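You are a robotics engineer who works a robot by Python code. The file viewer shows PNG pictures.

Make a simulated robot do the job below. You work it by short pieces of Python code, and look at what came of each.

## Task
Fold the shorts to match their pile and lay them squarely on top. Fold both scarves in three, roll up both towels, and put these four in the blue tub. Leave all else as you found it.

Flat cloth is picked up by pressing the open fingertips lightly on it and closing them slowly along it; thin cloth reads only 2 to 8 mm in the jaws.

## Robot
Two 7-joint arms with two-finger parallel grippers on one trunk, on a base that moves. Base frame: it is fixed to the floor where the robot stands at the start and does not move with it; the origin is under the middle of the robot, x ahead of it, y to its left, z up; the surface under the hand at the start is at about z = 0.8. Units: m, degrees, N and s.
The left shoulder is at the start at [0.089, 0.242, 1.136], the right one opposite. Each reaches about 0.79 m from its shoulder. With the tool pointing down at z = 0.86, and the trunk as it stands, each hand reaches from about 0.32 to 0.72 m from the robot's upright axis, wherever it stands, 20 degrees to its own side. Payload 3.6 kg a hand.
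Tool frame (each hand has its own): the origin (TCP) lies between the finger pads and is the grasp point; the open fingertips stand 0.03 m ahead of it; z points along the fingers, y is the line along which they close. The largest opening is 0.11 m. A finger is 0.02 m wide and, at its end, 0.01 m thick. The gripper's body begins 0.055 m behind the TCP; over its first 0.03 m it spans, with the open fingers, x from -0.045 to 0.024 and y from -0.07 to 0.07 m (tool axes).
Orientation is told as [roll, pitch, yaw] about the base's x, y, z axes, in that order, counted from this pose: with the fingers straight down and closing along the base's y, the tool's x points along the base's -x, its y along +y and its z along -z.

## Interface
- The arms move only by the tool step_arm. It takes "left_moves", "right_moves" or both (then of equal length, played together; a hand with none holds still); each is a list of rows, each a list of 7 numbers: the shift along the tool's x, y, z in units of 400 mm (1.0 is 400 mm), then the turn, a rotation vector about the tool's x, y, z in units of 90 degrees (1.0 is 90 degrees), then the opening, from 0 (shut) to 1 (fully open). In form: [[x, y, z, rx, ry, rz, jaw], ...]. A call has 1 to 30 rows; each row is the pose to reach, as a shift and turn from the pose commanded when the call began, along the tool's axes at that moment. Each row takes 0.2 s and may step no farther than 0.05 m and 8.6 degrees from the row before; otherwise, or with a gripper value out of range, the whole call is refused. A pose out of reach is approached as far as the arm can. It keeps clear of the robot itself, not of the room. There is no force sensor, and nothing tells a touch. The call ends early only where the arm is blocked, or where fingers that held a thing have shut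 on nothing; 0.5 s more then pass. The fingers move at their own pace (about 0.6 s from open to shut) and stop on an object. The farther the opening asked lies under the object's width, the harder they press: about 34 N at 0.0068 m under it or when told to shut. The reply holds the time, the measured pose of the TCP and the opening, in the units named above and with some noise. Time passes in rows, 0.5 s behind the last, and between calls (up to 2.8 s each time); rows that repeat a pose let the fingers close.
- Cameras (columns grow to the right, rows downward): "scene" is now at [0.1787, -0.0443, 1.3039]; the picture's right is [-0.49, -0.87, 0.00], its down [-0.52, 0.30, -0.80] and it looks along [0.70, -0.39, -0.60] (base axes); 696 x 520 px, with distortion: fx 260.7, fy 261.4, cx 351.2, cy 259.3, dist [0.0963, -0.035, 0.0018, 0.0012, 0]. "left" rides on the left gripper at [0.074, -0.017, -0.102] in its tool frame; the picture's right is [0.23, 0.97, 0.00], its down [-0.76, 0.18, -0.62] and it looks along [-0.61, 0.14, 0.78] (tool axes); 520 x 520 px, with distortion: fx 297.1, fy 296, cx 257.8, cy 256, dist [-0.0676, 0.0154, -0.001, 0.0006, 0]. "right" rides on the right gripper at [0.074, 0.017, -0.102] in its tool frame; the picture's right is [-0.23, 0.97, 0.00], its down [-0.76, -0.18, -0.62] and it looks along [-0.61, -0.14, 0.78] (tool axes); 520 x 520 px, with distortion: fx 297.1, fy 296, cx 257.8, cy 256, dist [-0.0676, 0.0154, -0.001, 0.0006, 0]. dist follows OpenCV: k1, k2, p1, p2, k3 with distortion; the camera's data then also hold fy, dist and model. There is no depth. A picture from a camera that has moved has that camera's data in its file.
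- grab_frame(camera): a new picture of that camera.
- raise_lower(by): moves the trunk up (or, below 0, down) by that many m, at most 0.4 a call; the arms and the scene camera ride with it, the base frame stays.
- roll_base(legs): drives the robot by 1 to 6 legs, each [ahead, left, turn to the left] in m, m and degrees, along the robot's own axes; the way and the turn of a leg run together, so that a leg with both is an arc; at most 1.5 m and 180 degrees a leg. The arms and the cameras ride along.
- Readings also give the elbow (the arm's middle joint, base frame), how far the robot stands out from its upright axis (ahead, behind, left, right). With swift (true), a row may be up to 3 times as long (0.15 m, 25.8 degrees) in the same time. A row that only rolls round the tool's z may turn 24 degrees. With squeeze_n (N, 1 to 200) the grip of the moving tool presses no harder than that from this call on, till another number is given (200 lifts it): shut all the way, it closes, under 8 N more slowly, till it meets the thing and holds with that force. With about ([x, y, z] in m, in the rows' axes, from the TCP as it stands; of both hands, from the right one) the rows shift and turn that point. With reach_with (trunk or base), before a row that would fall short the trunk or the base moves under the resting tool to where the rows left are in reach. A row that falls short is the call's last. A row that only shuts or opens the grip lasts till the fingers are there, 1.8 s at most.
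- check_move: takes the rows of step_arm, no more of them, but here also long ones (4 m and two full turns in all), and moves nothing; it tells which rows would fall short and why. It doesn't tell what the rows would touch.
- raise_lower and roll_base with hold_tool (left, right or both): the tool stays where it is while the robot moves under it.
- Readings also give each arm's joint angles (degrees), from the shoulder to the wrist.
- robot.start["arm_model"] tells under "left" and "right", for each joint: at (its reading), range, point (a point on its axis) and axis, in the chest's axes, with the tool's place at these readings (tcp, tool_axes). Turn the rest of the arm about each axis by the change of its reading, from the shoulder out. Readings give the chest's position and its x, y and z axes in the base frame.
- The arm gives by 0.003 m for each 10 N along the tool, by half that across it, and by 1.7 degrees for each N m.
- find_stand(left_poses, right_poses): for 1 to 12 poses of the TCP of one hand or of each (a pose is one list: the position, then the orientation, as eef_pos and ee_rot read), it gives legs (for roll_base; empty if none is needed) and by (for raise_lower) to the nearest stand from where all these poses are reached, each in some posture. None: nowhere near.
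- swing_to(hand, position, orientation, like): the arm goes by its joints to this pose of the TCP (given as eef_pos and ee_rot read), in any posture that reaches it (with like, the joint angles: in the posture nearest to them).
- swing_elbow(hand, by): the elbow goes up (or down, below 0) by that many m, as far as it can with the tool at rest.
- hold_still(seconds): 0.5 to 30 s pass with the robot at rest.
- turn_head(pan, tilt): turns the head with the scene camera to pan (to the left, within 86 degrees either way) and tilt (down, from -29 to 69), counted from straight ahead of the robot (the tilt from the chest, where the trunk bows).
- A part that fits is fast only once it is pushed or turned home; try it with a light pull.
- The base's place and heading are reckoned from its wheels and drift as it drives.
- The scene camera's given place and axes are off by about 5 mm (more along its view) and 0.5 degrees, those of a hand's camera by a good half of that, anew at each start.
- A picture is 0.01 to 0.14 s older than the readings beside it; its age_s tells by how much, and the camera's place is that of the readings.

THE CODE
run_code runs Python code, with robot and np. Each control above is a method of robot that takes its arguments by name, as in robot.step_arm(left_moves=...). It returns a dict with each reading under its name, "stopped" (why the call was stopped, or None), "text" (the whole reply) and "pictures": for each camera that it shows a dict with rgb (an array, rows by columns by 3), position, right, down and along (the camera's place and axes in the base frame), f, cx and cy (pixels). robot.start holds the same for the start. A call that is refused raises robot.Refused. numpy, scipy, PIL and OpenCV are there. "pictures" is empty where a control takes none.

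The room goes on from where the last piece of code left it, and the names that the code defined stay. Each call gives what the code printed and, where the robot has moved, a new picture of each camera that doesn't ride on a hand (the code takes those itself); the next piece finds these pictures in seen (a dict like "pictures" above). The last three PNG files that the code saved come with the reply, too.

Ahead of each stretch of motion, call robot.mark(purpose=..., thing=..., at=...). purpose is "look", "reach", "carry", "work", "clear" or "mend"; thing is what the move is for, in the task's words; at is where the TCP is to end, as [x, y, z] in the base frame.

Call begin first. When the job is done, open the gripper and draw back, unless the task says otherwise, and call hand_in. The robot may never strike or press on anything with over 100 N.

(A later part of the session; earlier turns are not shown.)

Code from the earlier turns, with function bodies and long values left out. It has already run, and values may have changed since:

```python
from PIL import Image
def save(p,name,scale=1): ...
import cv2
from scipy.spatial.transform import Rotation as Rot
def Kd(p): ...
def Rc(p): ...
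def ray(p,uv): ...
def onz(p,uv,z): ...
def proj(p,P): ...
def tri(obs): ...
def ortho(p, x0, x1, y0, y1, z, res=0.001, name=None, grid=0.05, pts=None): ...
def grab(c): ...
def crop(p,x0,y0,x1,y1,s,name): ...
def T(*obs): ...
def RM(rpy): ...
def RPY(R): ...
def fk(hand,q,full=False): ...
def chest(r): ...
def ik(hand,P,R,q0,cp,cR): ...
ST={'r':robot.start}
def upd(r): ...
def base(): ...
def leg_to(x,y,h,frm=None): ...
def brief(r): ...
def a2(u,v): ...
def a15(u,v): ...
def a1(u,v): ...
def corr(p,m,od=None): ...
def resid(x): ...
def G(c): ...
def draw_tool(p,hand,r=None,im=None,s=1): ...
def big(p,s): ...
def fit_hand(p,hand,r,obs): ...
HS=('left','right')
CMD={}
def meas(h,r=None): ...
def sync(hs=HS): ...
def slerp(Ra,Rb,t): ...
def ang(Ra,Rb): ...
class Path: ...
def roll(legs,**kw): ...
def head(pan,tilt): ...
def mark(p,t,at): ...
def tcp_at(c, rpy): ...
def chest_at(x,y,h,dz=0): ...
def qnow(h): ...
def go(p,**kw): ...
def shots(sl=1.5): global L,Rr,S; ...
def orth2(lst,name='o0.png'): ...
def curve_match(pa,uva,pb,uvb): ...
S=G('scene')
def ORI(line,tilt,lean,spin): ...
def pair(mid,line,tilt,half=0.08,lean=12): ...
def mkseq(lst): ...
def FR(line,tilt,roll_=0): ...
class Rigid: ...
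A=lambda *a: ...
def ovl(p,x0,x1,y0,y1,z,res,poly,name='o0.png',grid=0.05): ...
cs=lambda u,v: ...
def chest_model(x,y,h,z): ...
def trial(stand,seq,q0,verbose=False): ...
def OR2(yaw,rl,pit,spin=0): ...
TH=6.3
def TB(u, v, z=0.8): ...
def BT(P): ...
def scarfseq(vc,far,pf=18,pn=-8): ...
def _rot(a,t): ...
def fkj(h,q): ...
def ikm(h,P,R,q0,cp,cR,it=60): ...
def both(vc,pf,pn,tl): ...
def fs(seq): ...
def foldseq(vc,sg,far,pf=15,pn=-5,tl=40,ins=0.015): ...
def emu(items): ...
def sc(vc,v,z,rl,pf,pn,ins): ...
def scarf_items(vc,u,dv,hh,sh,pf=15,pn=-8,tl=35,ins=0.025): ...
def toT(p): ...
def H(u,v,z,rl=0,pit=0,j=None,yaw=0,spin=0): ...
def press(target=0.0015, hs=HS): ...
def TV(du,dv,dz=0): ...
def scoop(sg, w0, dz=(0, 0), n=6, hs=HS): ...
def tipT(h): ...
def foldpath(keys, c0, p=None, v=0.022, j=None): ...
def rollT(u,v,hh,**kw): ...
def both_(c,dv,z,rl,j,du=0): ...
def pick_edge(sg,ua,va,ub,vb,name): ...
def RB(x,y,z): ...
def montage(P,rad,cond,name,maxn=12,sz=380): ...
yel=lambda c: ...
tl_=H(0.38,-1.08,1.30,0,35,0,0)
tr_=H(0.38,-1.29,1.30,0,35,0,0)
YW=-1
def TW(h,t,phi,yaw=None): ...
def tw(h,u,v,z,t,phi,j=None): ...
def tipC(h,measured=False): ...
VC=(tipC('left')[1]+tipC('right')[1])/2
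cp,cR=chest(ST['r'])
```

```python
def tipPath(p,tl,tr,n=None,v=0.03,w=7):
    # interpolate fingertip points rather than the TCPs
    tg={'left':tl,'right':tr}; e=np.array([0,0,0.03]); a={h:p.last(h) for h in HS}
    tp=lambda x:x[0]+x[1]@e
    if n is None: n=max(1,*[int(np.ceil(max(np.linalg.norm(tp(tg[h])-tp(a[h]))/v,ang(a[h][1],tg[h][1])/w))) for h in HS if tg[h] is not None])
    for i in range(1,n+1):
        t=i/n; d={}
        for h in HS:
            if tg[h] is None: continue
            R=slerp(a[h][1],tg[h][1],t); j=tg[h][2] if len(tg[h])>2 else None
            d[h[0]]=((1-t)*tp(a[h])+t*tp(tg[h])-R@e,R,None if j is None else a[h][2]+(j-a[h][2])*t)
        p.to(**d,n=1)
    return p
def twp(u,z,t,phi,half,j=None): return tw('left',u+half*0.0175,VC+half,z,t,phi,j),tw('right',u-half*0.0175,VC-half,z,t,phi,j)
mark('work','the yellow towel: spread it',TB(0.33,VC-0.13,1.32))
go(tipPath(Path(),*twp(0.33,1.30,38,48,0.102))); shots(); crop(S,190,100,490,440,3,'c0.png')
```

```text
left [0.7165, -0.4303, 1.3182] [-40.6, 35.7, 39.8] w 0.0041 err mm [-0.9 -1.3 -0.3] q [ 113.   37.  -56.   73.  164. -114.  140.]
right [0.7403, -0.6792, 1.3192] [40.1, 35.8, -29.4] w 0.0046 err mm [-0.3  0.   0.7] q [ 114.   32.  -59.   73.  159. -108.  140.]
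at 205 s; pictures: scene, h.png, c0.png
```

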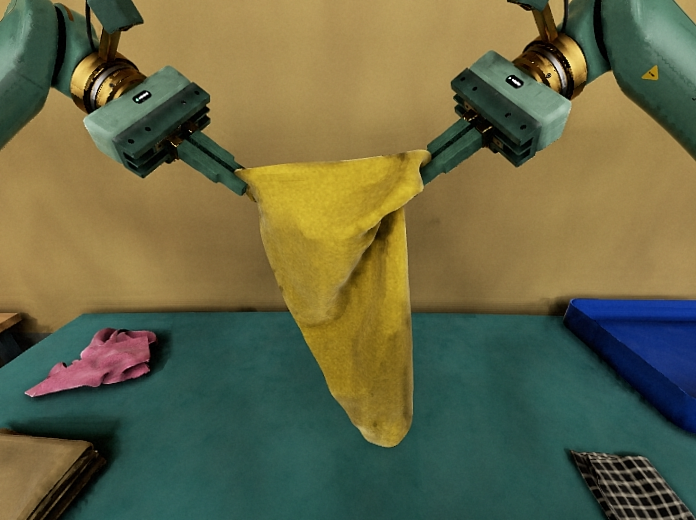

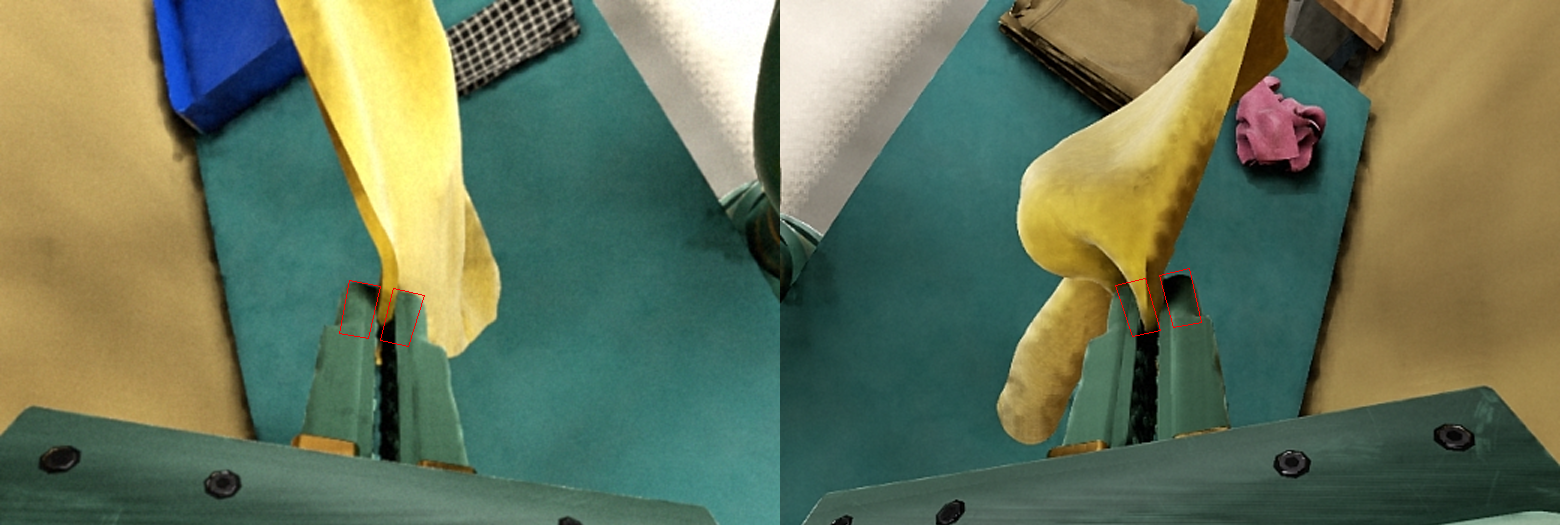

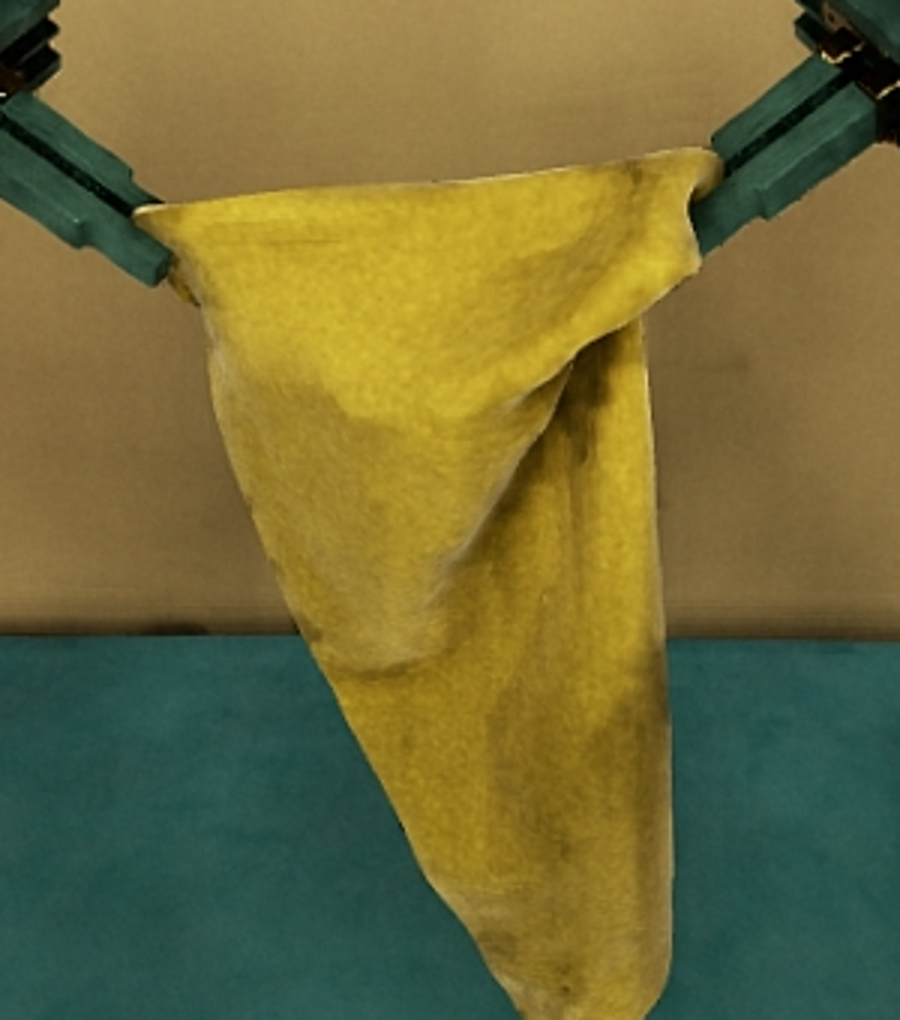

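```python
go(tipPath(Path(),*twp(0.36,1.30,30,48,0.112),n=4)); shots(); crop(S,190,100,490,460,3,'c0.png')
```

```text
left [0.7454, -0.4195, 1.315] [-49.5, 40.3, 34.0] w 0.0041 err mm [-0.6 -6.1 -0. ] q [ 107.   35.  -52.   66.  163. -112.  133.]
right [0.7705, -0.6849, 1.3133] [48.7, 39.9, -24.3] w 0.0046 err mm [-1.   3.3 -1.7] q [ 108.   30.  -53.   68.  157. -105.  134.]
at 210 s; pictures: scene, h.png, c0.png
```

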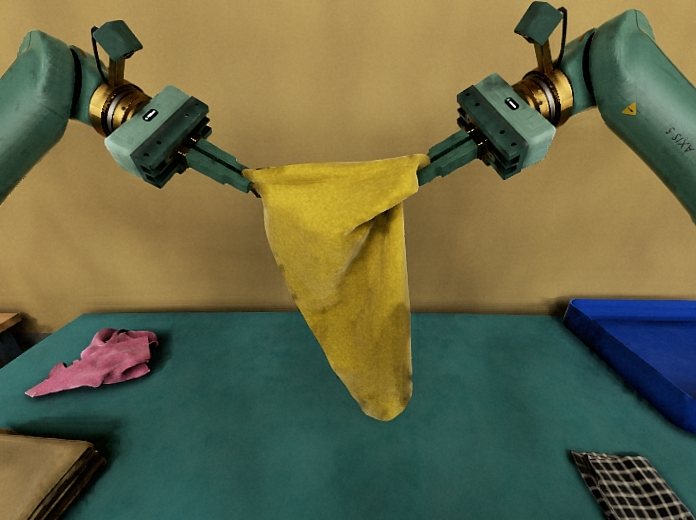

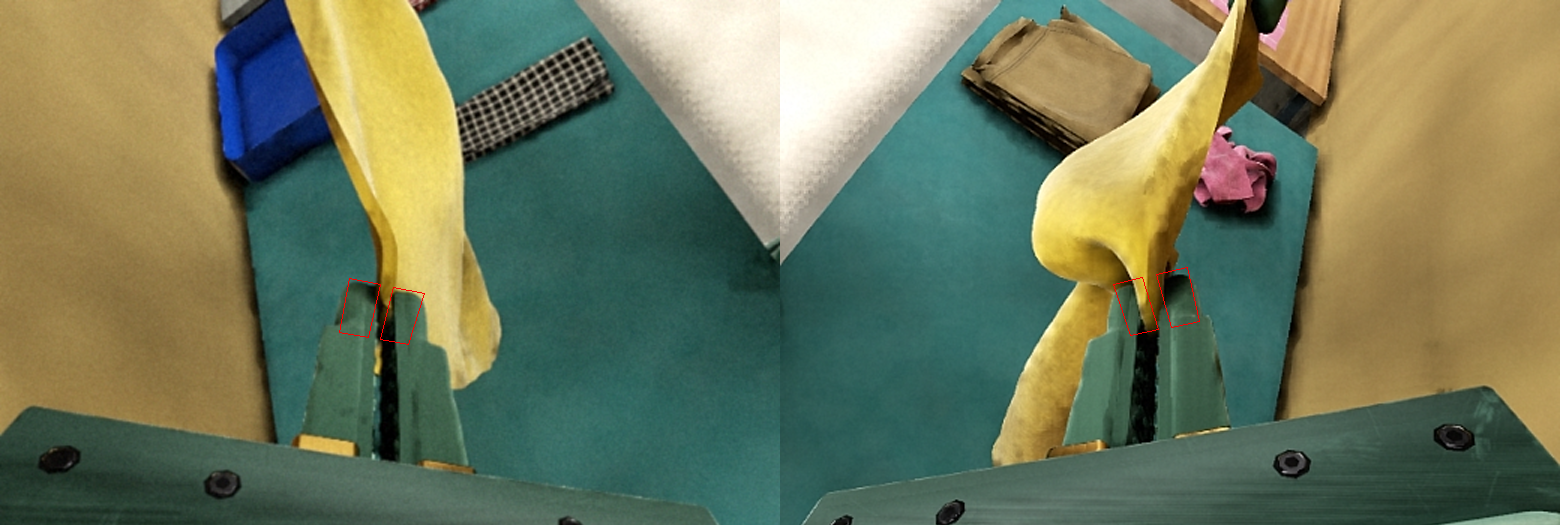

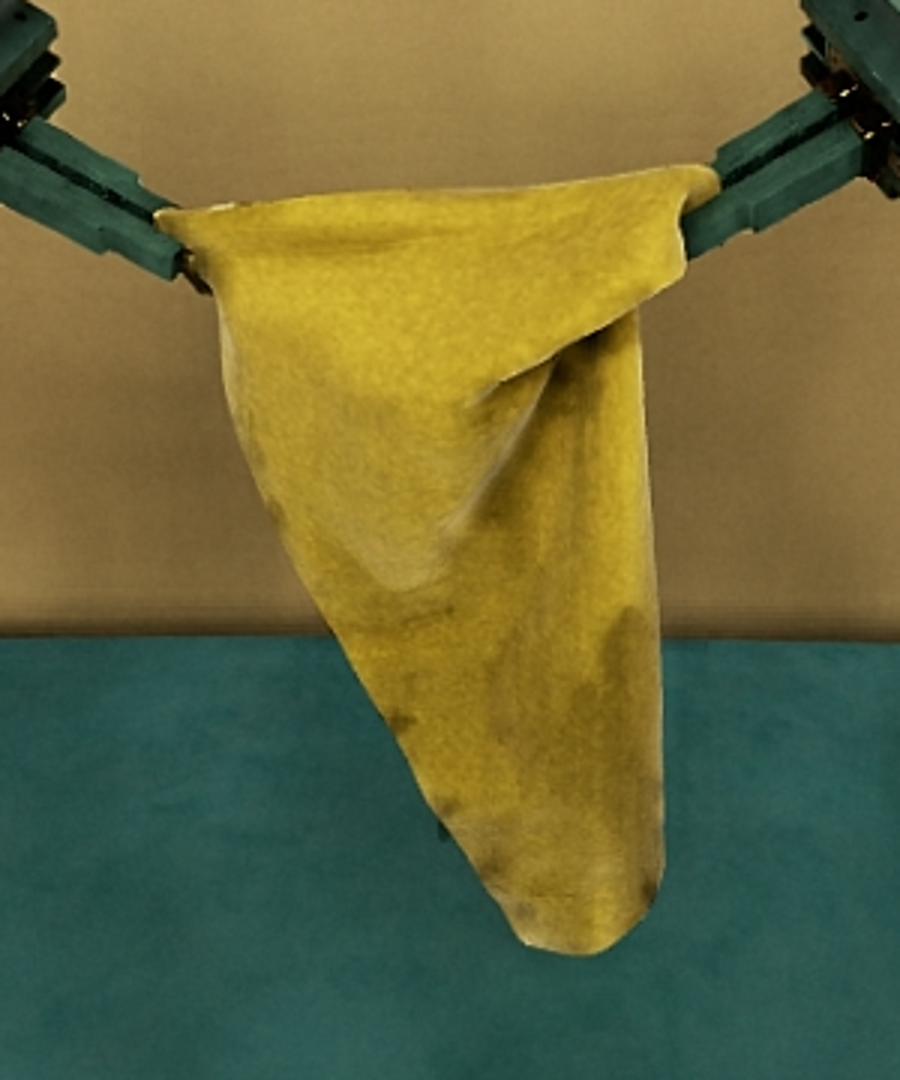

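```python
import inspect
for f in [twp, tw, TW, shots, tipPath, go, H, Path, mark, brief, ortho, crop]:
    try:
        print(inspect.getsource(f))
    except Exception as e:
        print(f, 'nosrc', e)
shots()
print(base(), meas('left'), meas('right'))
```

```text
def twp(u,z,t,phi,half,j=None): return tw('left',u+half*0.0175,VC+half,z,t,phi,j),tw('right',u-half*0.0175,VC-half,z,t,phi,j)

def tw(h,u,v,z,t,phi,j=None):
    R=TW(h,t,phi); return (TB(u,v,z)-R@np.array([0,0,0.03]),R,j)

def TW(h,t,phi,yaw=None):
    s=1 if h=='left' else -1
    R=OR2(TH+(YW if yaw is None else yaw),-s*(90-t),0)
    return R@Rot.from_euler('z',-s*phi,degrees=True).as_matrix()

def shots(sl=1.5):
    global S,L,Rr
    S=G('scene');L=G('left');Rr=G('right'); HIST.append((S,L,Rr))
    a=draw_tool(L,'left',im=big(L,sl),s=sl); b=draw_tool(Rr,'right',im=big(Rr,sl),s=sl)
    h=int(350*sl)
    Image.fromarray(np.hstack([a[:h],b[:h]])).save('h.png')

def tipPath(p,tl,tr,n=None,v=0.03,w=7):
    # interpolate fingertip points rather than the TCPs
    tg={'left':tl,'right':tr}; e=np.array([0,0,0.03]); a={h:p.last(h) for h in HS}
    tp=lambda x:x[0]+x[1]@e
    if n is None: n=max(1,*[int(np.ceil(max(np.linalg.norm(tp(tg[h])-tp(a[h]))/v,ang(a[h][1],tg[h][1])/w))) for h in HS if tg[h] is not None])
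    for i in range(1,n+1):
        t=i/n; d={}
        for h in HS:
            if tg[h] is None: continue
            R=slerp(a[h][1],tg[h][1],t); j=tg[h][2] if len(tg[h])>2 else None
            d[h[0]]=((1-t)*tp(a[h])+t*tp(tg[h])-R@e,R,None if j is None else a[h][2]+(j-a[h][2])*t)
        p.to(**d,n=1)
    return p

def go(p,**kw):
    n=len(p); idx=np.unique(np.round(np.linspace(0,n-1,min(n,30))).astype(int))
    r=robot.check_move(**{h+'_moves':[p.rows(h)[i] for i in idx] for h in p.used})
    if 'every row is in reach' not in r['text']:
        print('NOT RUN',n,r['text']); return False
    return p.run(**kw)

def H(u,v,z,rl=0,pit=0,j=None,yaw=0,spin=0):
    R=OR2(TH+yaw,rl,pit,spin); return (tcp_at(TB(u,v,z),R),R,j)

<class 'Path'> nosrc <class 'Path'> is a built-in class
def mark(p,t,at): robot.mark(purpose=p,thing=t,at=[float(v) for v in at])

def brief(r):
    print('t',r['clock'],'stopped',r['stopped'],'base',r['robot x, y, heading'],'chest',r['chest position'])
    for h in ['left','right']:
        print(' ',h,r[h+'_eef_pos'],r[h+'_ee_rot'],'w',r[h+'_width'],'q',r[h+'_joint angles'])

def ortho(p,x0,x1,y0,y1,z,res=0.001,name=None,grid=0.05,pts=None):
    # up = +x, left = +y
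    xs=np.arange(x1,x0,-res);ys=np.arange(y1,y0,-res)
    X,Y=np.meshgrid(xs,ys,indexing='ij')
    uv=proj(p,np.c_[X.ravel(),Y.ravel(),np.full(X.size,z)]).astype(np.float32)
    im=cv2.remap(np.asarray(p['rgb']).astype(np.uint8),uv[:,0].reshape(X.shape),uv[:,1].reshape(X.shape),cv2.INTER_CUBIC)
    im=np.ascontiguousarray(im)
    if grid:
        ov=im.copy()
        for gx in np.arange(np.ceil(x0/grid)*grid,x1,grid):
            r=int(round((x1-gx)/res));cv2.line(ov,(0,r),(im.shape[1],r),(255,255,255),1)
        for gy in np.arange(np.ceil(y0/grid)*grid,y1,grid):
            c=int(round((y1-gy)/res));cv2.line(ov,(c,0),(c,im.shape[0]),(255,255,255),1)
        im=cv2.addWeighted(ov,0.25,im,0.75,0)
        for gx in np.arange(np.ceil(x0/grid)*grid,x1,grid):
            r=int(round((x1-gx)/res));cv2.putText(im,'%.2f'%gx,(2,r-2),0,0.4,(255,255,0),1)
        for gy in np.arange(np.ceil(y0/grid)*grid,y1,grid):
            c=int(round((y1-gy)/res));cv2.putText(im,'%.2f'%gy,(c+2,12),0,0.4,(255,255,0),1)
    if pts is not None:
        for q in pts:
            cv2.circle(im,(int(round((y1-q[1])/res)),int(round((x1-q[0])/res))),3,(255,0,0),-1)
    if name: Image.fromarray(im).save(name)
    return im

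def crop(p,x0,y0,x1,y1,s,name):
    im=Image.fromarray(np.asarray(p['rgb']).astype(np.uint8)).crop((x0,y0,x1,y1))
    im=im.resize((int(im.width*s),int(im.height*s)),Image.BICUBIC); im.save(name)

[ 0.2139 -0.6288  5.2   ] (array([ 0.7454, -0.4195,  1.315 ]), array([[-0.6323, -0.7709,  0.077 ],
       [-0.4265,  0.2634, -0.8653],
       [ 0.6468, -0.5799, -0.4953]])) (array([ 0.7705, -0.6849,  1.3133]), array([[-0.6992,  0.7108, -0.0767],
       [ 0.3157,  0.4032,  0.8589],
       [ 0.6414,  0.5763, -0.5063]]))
at 212 s; pictures: h.png
```

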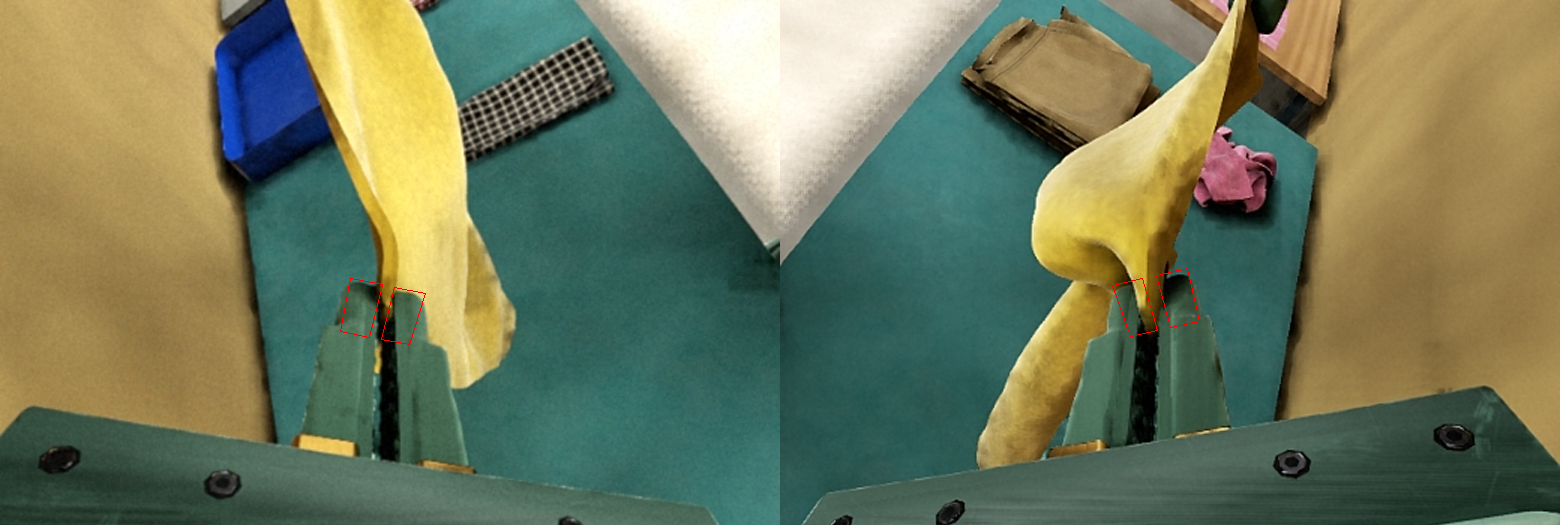

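```python
Image.fromarray(big(S,2)).save('s.png') if not isinstance(big(S,2),Image.Image) else big(S,2).save('s.png')
Image.fromarray(np.hstack([np.asarray(big(L,1.5)),np.asarray(big(Rr,1.5))])).save('h2.png')
print(S['position'],S['along'])
for h in HS: print(h,BT(tipC(h)) if False else '', qnow(h))
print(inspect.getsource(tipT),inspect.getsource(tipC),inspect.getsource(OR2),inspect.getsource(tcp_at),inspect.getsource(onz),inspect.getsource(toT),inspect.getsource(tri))
```

```text
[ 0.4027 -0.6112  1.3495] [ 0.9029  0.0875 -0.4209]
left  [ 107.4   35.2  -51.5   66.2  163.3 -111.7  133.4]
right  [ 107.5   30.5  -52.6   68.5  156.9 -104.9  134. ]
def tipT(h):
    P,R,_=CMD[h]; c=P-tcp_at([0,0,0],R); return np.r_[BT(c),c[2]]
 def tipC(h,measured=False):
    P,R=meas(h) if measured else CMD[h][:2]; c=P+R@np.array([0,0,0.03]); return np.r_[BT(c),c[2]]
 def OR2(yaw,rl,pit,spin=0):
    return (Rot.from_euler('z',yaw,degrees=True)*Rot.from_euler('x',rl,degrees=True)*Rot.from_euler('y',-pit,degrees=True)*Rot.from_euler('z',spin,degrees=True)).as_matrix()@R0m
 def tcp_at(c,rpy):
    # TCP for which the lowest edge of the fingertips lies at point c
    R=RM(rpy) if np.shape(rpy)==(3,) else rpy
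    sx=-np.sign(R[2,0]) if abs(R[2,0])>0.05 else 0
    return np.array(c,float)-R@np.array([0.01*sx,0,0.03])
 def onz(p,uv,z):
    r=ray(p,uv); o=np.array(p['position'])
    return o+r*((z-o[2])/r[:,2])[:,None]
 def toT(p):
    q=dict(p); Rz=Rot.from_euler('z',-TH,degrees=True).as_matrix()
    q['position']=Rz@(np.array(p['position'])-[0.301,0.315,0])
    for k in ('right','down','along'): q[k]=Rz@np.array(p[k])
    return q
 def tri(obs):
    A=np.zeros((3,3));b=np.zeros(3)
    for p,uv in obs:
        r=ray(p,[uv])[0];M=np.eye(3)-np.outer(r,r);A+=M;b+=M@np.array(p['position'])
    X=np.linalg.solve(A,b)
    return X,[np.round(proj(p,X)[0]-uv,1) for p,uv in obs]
at 212 s; pictures: s.png, h2.png
```

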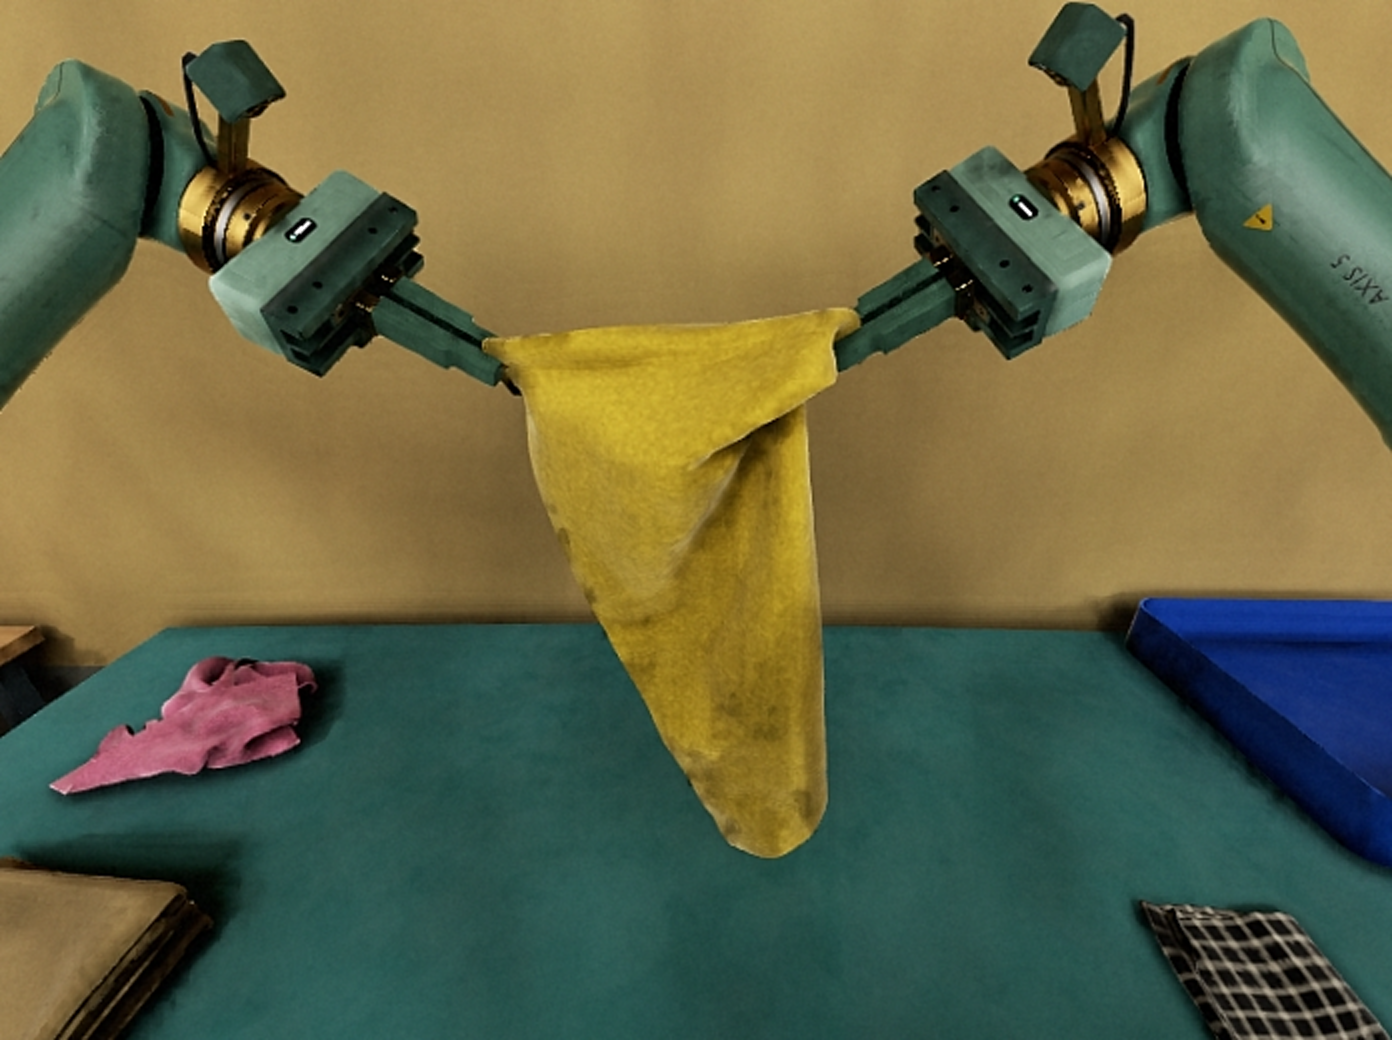

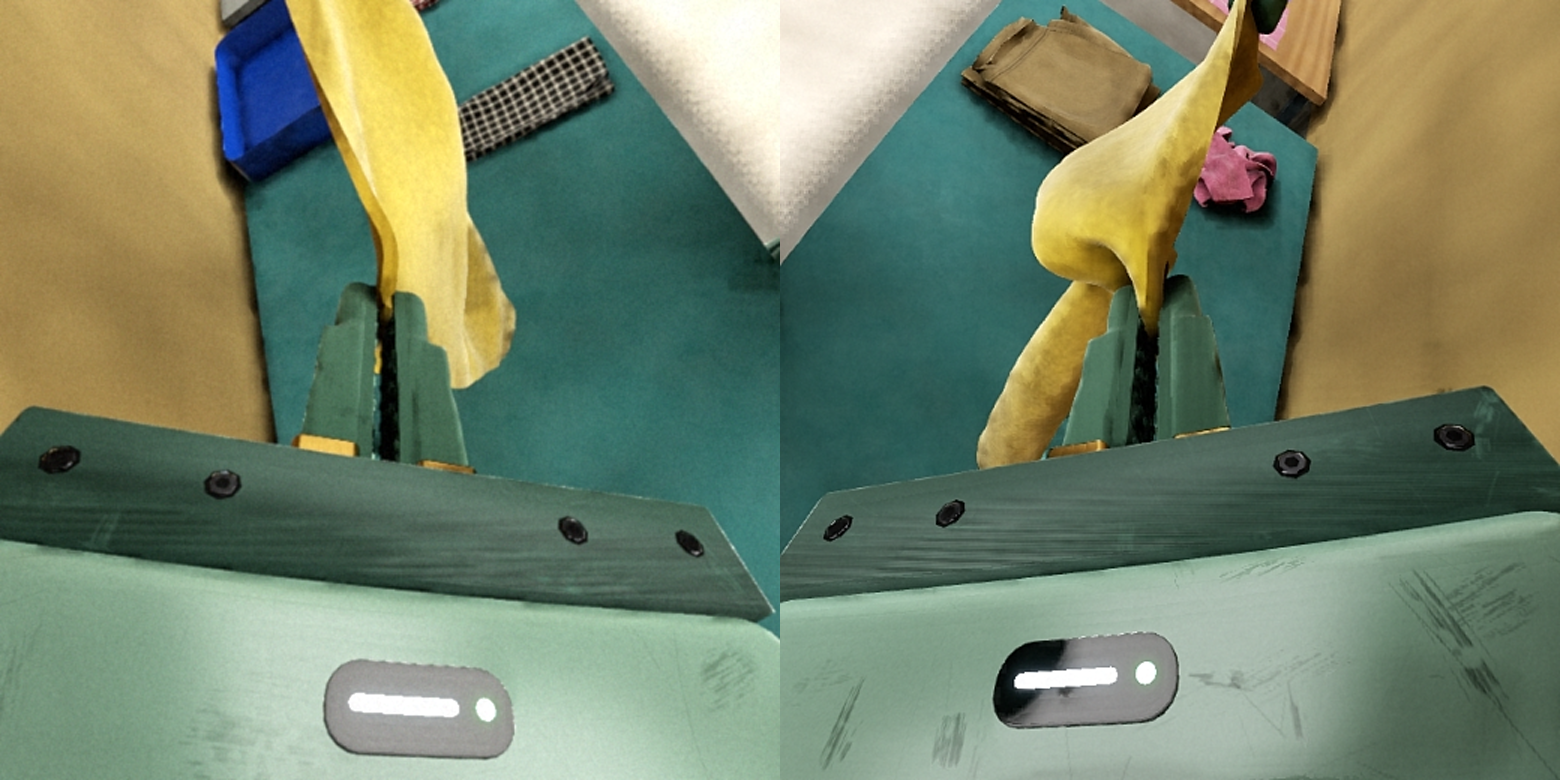

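```python
St=toT(S)
def onu(pT,uv,u):
    r=ray(pT,uv); o=np.array(pT['position']); return o+r*((u-o[0])/r[:,0])[:,None]
for u in (0.33,0.36,0.40):
    print(u,np.round(onu(St,[(385,428),(412,405),(358,415),(250,175),(420,160)],u),3))
p=Path()
seq=[(0.46,1.29,30,65),(0.55,1.24,30,70),(0.52,1.17,30,65),(0.42,1.08,30,50),(0.30,0.98,30,35),(0.18,0.89,30,15),(0.11,0.85,30,0)]
for u,z,t,ph in seq:
    tipPath(p,*twp(u,z,t,ph,0.103),v=0.04)
print(len(p)); print(p.check())
```

```text
0.33 [[ 0.33  -0.999  0.843]
 [ 0.33  -1.045  0.904]
 [ 0.33  -0.947  0.879]
 [ 0.33  -0.816  1.308]
 [ 0.33  -1.018  1.324]]
0.36 [[ 0.36  -1.005  0.797]
 [ 0.36  -1.055  0.864]
 [ 0.36  -0.948  0.836]
 [ 0.36  -0.806  1.304]
 [ 0.36  -1.025  1.321]]
0.4 [[ 0.4   -1.013  0.735]
 [ 0.4   -1.069  0.81 ]
 [ 0.4   -0.95   0.779]
 [ 0.4   -0.792  1.299]
 [ 0.4   -1.036  1.318]]
23
rows 23 left hand would fall short: row 3, 4, 5, 6, 7, 8, 9 (row 3: the arm is stretched; short by 0.02 m and 3.0 degrees; another posture of the arm reaches the last pose; with reach_with the robot looks for a place from which the rows are in reach)
right hand would fall short: row 3, 4, 5, 6, 7, 8, 9 (row 3: the arm is stretched; short by 0.015 m and 2.0 degrees; another posture of the arm reaches the last pose; with reach_with the robot looks for a place from which the rows are in reach)
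None
at 215 s; pictures: scene
```

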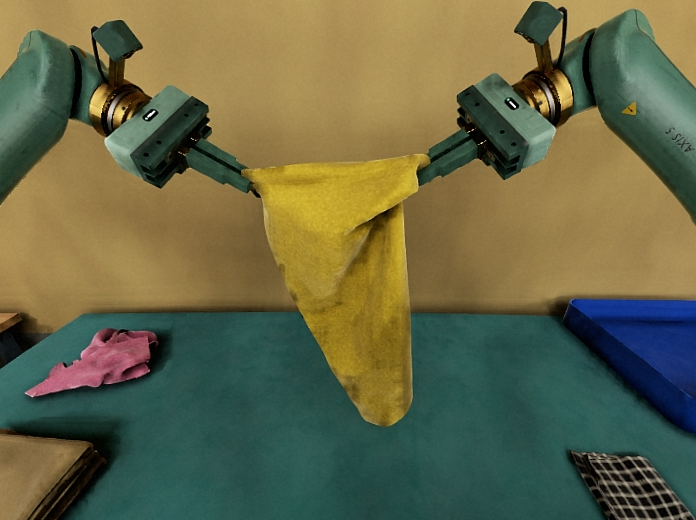

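```python
def chain_sim(rows,L0=0.44,N=15,dt=0.001,mu=0.4,damp=0.6,x0=(0.36,1.30),extra=1.2,tau=0.07):
    rows=np.vstack([x0,rows]); T=0.2*(len(rows)-1)+extra
    l=L0/N; X=np.c_[np.full(N+1,x0[0]),x0[1]-l*np.arange(N+1)]; V=np.zeros_like(X)
    a=np.array(x0,float); b=a.copy(); out=[]
    for k in range(int(T/dt)):
        t=k*dt; s=min(t/0.2,len(rows)-1); i=min(int(s),len(rows)-2); c=rows[i]+(rows[i+1]-rows[i])*(s-i)
        a+=(c-a)*dt/tau; b+=(a-b)*dt/tau
        V[:,1]-=9.81*dt; V*=1-damp*dt; Y=X+V*dt; Y[0]=b
        pen=np.maximum(0.803-Y[:,1],0)
        for it in range(8):
            for par in (0,1):
                i0=np.arange(par,N,2); d=Y[i0+1]-Y[i0]; n=np.linalg.norm(d,axis=1)[:,None]; cr=d*(1-l/n)
                w=np.where(i0==0,0,0.5)[:,None]; Y[i0]+=cr*w; Y[i0+1]-=cr*(1-w)
        pen=np.maximum(0.803-Y[:,1],0); Y[:,1]+=pen; dx=Y[:,0]-X[:,0]; Y[:,0]-=np.sign(dx)*np.minimum(abs(dx),mu*pen)
        V=(Y-X)/dt; X=Y
        if k%100==0: out.append(X.copy())
    return out
def draw_chain(out,name):
    im=np.full((700,900,3),255,np.uint8); f=lambda q:(int((q[0]+0.1)*1000),int((1.45-q[1])*1000))
    cv2.line(im,f((0,0.8)),f((0.73,0.8)),(0,0,0),2); cv2.line(im,f((0.73,0.8)),f((0.73,1.4)),(0,0,0),2)
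    for i,X in enumerate(out):
        c=(int(255*i/len(out)),0,255-int(255*i/len(out)))
        cv2.polylines(im,[np.array([f(q) for q in X])],False,c,1)
    Image.fromarray(im).save(name)
FL=[(0.30,1.31),(0.22,1.32),(0.20,1.32),(0.33,1.33),(0.45,1.31),(0.44,1.20),(0.36,1.09),(0.27,0.99),(0.19,0.92),(0.13,0.875),(0.09,0.855)]
o=chain_sim(np.array(FL)); draw_chain(o,'c.png'); print(np.round(o[-1],3)[[0,3,6,9,12,15]]); print(max(X[-1,0] for X in o))
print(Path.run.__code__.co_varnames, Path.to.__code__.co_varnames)
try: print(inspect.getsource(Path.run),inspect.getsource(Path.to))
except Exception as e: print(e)
```

```text
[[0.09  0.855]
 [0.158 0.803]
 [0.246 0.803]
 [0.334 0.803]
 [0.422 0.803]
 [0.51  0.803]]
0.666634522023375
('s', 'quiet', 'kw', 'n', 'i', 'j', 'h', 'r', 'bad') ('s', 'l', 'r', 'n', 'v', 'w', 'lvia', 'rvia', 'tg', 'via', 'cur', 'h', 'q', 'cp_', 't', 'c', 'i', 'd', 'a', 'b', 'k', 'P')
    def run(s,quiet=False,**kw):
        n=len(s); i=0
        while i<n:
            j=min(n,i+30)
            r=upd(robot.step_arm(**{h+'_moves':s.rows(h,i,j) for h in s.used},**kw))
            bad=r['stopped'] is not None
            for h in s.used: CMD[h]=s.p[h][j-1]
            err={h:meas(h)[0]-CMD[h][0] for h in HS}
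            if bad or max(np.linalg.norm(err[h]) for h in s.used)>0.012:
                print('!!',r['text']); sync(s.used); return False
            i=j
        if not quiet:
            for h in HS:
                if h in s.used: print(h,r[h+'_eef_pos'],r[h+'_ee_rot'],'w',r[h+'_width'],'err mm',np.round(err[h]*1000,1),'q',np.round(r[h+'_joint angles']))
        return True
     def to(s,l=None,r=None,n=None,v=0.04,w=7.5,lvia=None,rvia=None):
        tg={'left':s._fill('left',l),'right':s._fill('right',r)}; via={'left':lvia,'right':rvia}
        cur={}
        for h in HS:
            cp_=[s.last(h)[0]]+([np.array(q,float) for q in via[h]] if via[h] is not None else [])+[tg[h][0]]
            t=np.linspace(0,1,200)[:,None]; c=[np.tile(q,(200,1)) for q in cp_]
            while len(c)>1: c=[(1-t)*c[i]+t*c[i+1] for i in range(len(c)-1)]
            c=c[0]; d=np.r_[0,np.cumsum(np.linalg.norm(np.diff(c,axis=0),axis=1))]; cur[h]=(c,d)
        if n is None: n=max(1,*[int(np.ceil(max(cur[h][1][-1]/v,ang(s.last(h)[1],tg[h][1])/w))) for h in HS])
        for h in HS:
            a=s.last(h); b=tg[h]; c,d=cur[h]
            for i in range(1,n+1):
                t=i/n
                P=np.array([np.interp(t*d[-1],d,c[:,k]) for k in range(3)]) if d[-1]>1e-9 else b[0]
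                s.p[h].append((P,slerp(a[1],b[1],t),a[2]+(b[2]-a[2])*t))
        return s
at 215 s; pictures: c.png
```

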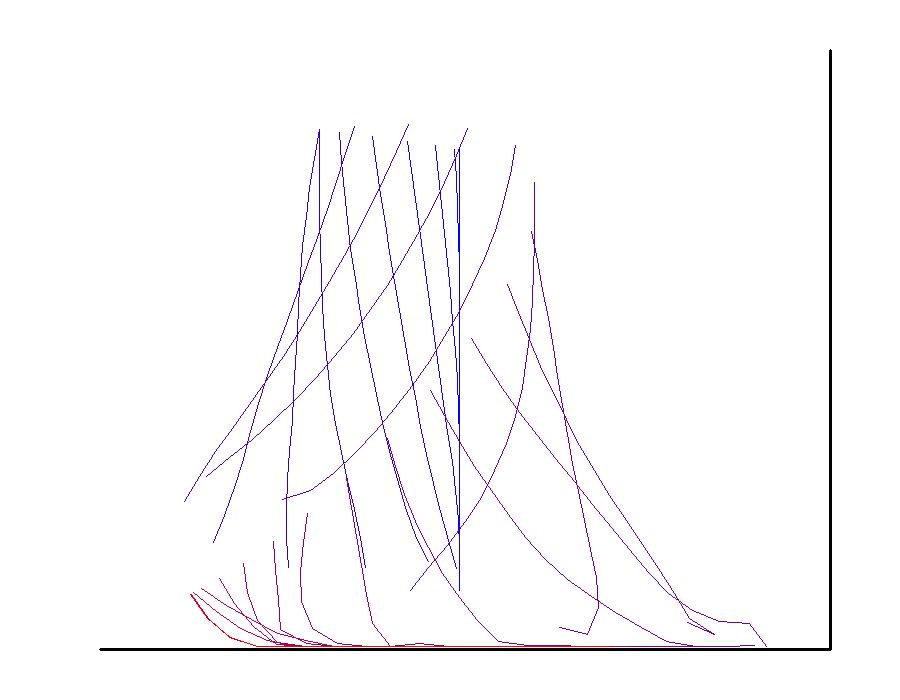

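```python
FL=[(0.30,1.31,48),(0.22,1.32,52),(0.20,1.33,55),(0.32,1.34,55),(0.43,1.33,50),(0.43,1.26,45),(0.37,1.14,38),(0.28,1.03,30),(0.20,0.94,22),(0.145,0.89,14),(0.11,0.865,6),(0.10,0.858,0)]
o=chain_sim(np.array(FL)[:,:2],L0=0.46); draw_chain(o,'c.png'); print(np.round(o[-1],3)[[0,3,6,9,12,15]]); print(max(X[-1,0] for X in o))
p=Path()
for u,z,ph in FL:
    a,b=twp(u,z,30,ph,0.102); p.to(l=a,r=b,n=1)
p.check()
```

```text
[[0.1   0.858]
 [0.142 0.803]
 [0.234 0.803]
 [0.326 0.803]
 [0.418 0.803]
 [0.51  0.803]]
0.6905225714512023
rows 12 left hand would fall short: row 5 (row 5: the arm is stretched; short by 0.008 m and 0.0 degrees; another posture of the arm reaches the last pose; with reach_with the robot looks for a place from which the rows are in reach)
right hand would fall short: row 5 (row 5: the arm is stretched; short by 0.003 m and 0.0 degrees; another posture of the arm reaches the last pose; with reach_with the robot looks for a place from which the rows are in reach)
at 216 s; pictures: scene, c.png
```

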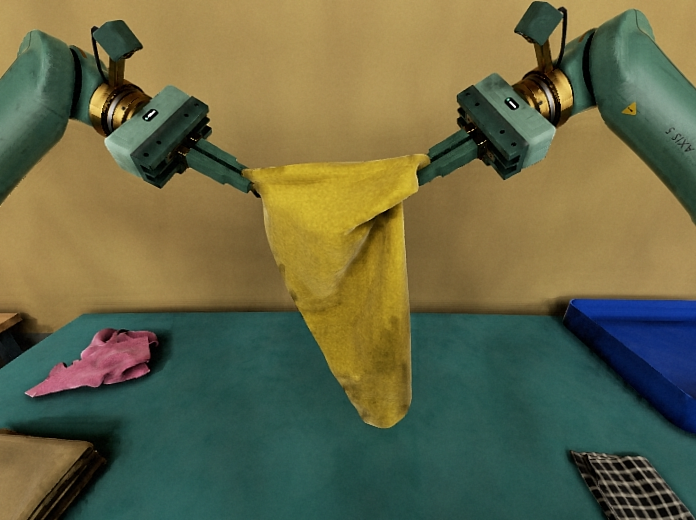

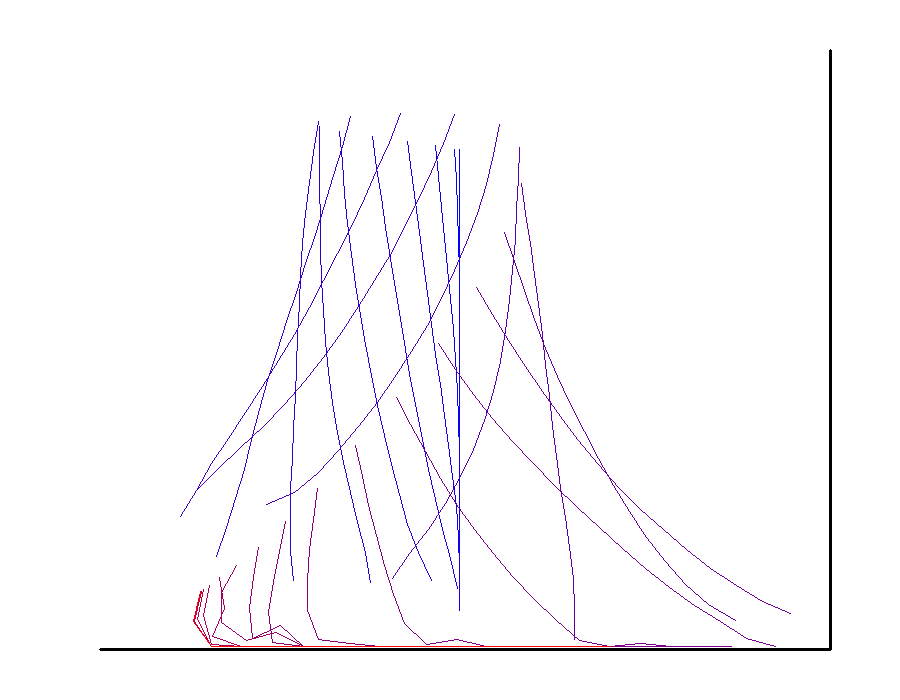

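```python
FL=[(0.30,1.31,48),(0.22,1.32,52),(0.20,1.33,55),(0.315,1.335,55),(0.415,1.325,50),(0.42,1.25,45),(0.38,1.14,40),(0.33,1.06,35),(0.28,1.00,30),(0.235,0.955,25),(0.195,0.92,20),(0.16,0.89,14),(0.13,0.87,8),(0.11,0.86,3),(0.10,0.858,0)]
p=Path()
for u,z,ph in FL:
    a,b=twp(u,z,30,ph,0.102); p.to(l=a,r=b,n=1)
mark('work','yellow towel',TB(0.10,VC,0.86))
print(go(p,swift=True))
head(0,48)
shots(); Image.fromarray(np.asarray(big(S,2))).save('s.png')
```

```text
left [0.4878, -0.4556, 0.8732] [-60.1, 0.3, 5.8] w 0.0041 err mm [-0.7 -3.7  0.2] q [-10.  30.   0. 132. 115. -99.  57.]
right [0.5106, -0.7051, 0.8733] [59.9, 0.2, 4.7] w 0.0043 err mm [-1.6  1.7  0.3] q [ -5.  32. -12. 134. 104. -88.  60.]
True
at 221 s; pictures: scene, h.png, s.png
```

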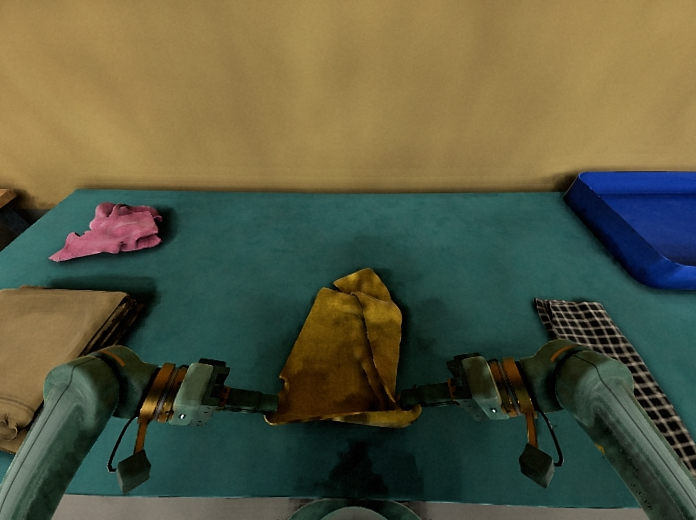

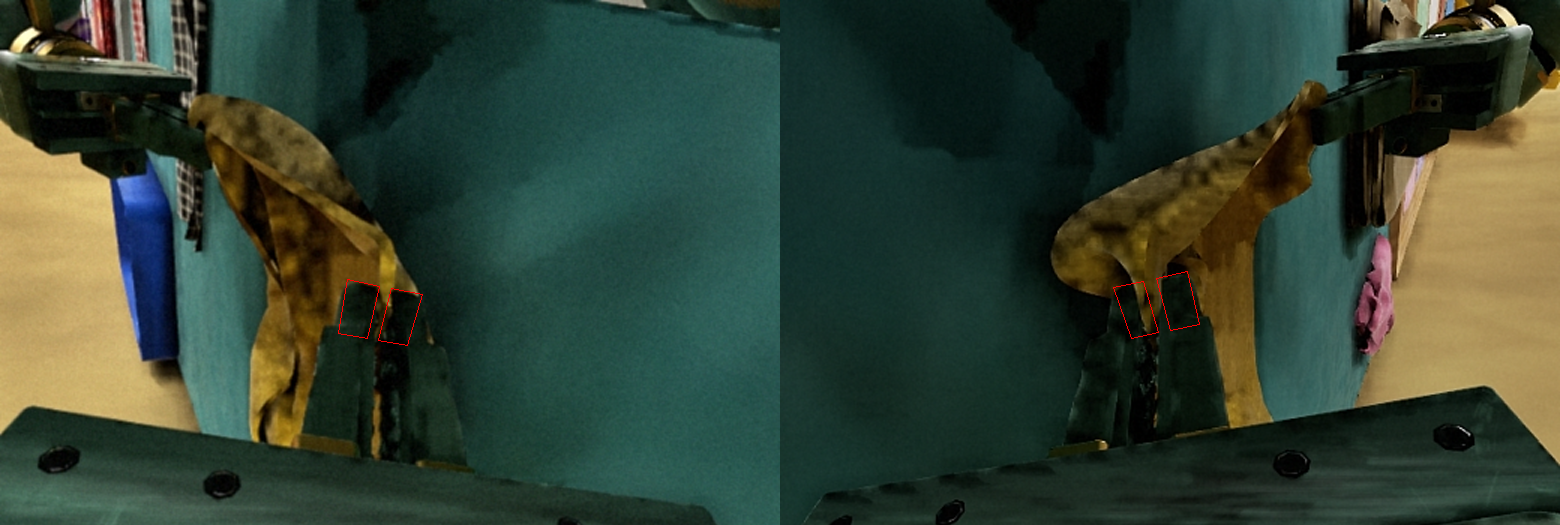

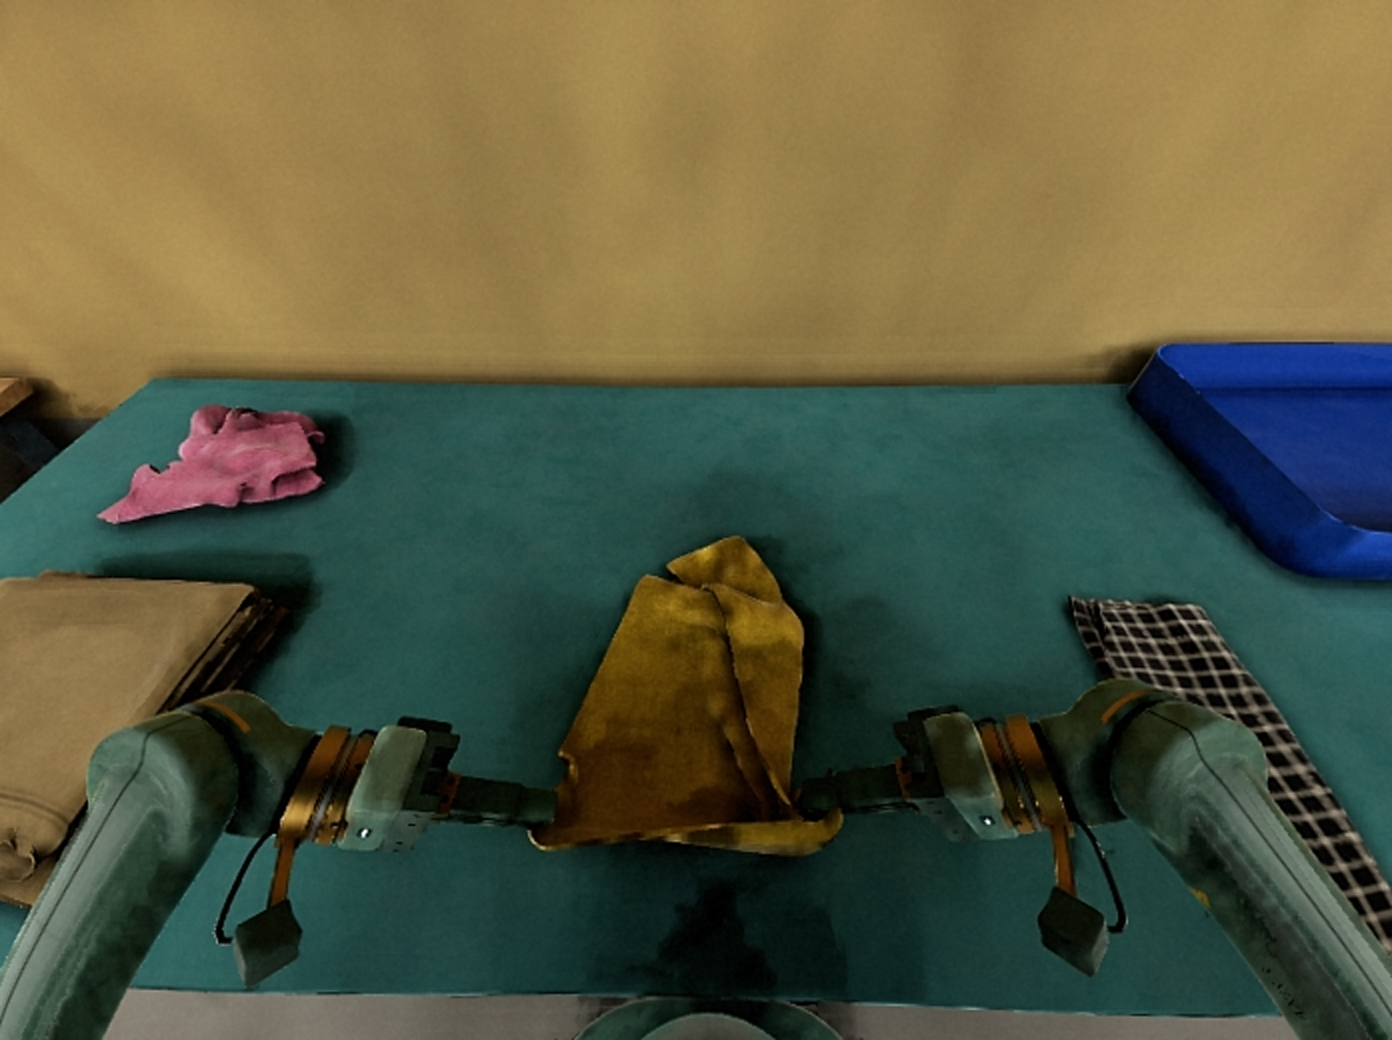

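```python
def avg(cam,n=6):
    ps=[G(cam) for _ in range(n)]; p=dict(ps[-1]); p['rgb']=np.mean([np.asarray(q['rgb']).astype(float) for q in ps],0); return p
def enh(im,g=0.6):
    a=np.asarray(im).astype(float)/255; return (np.clip(a**g,0,1)*255).astype(np.uint8)
S=avg('scene',4)
def cropg(p,x0,y0,x1,y1,s,name,g=0.65):
    a=np.asarray(p['rgb']).astype(np.float32)[y0:y1,x0:x1]
    a=cv2.resize(a,None,fx=s,fy=s,interpolation=cv2.INTER_CUBIC); Image.fromarray(enh(np.clip(a,0,255),g)).save(name)
cropg(S,250,255,440,440,6,'s.png')
im=ortho(toT(S),0.0,0.5,-1.15,-0.7,0.81,0.0005); Image.fromarray(enh(im,0.7)).save('o.png')
```

```text
at 221 s; pictures: s.png, o.png
```

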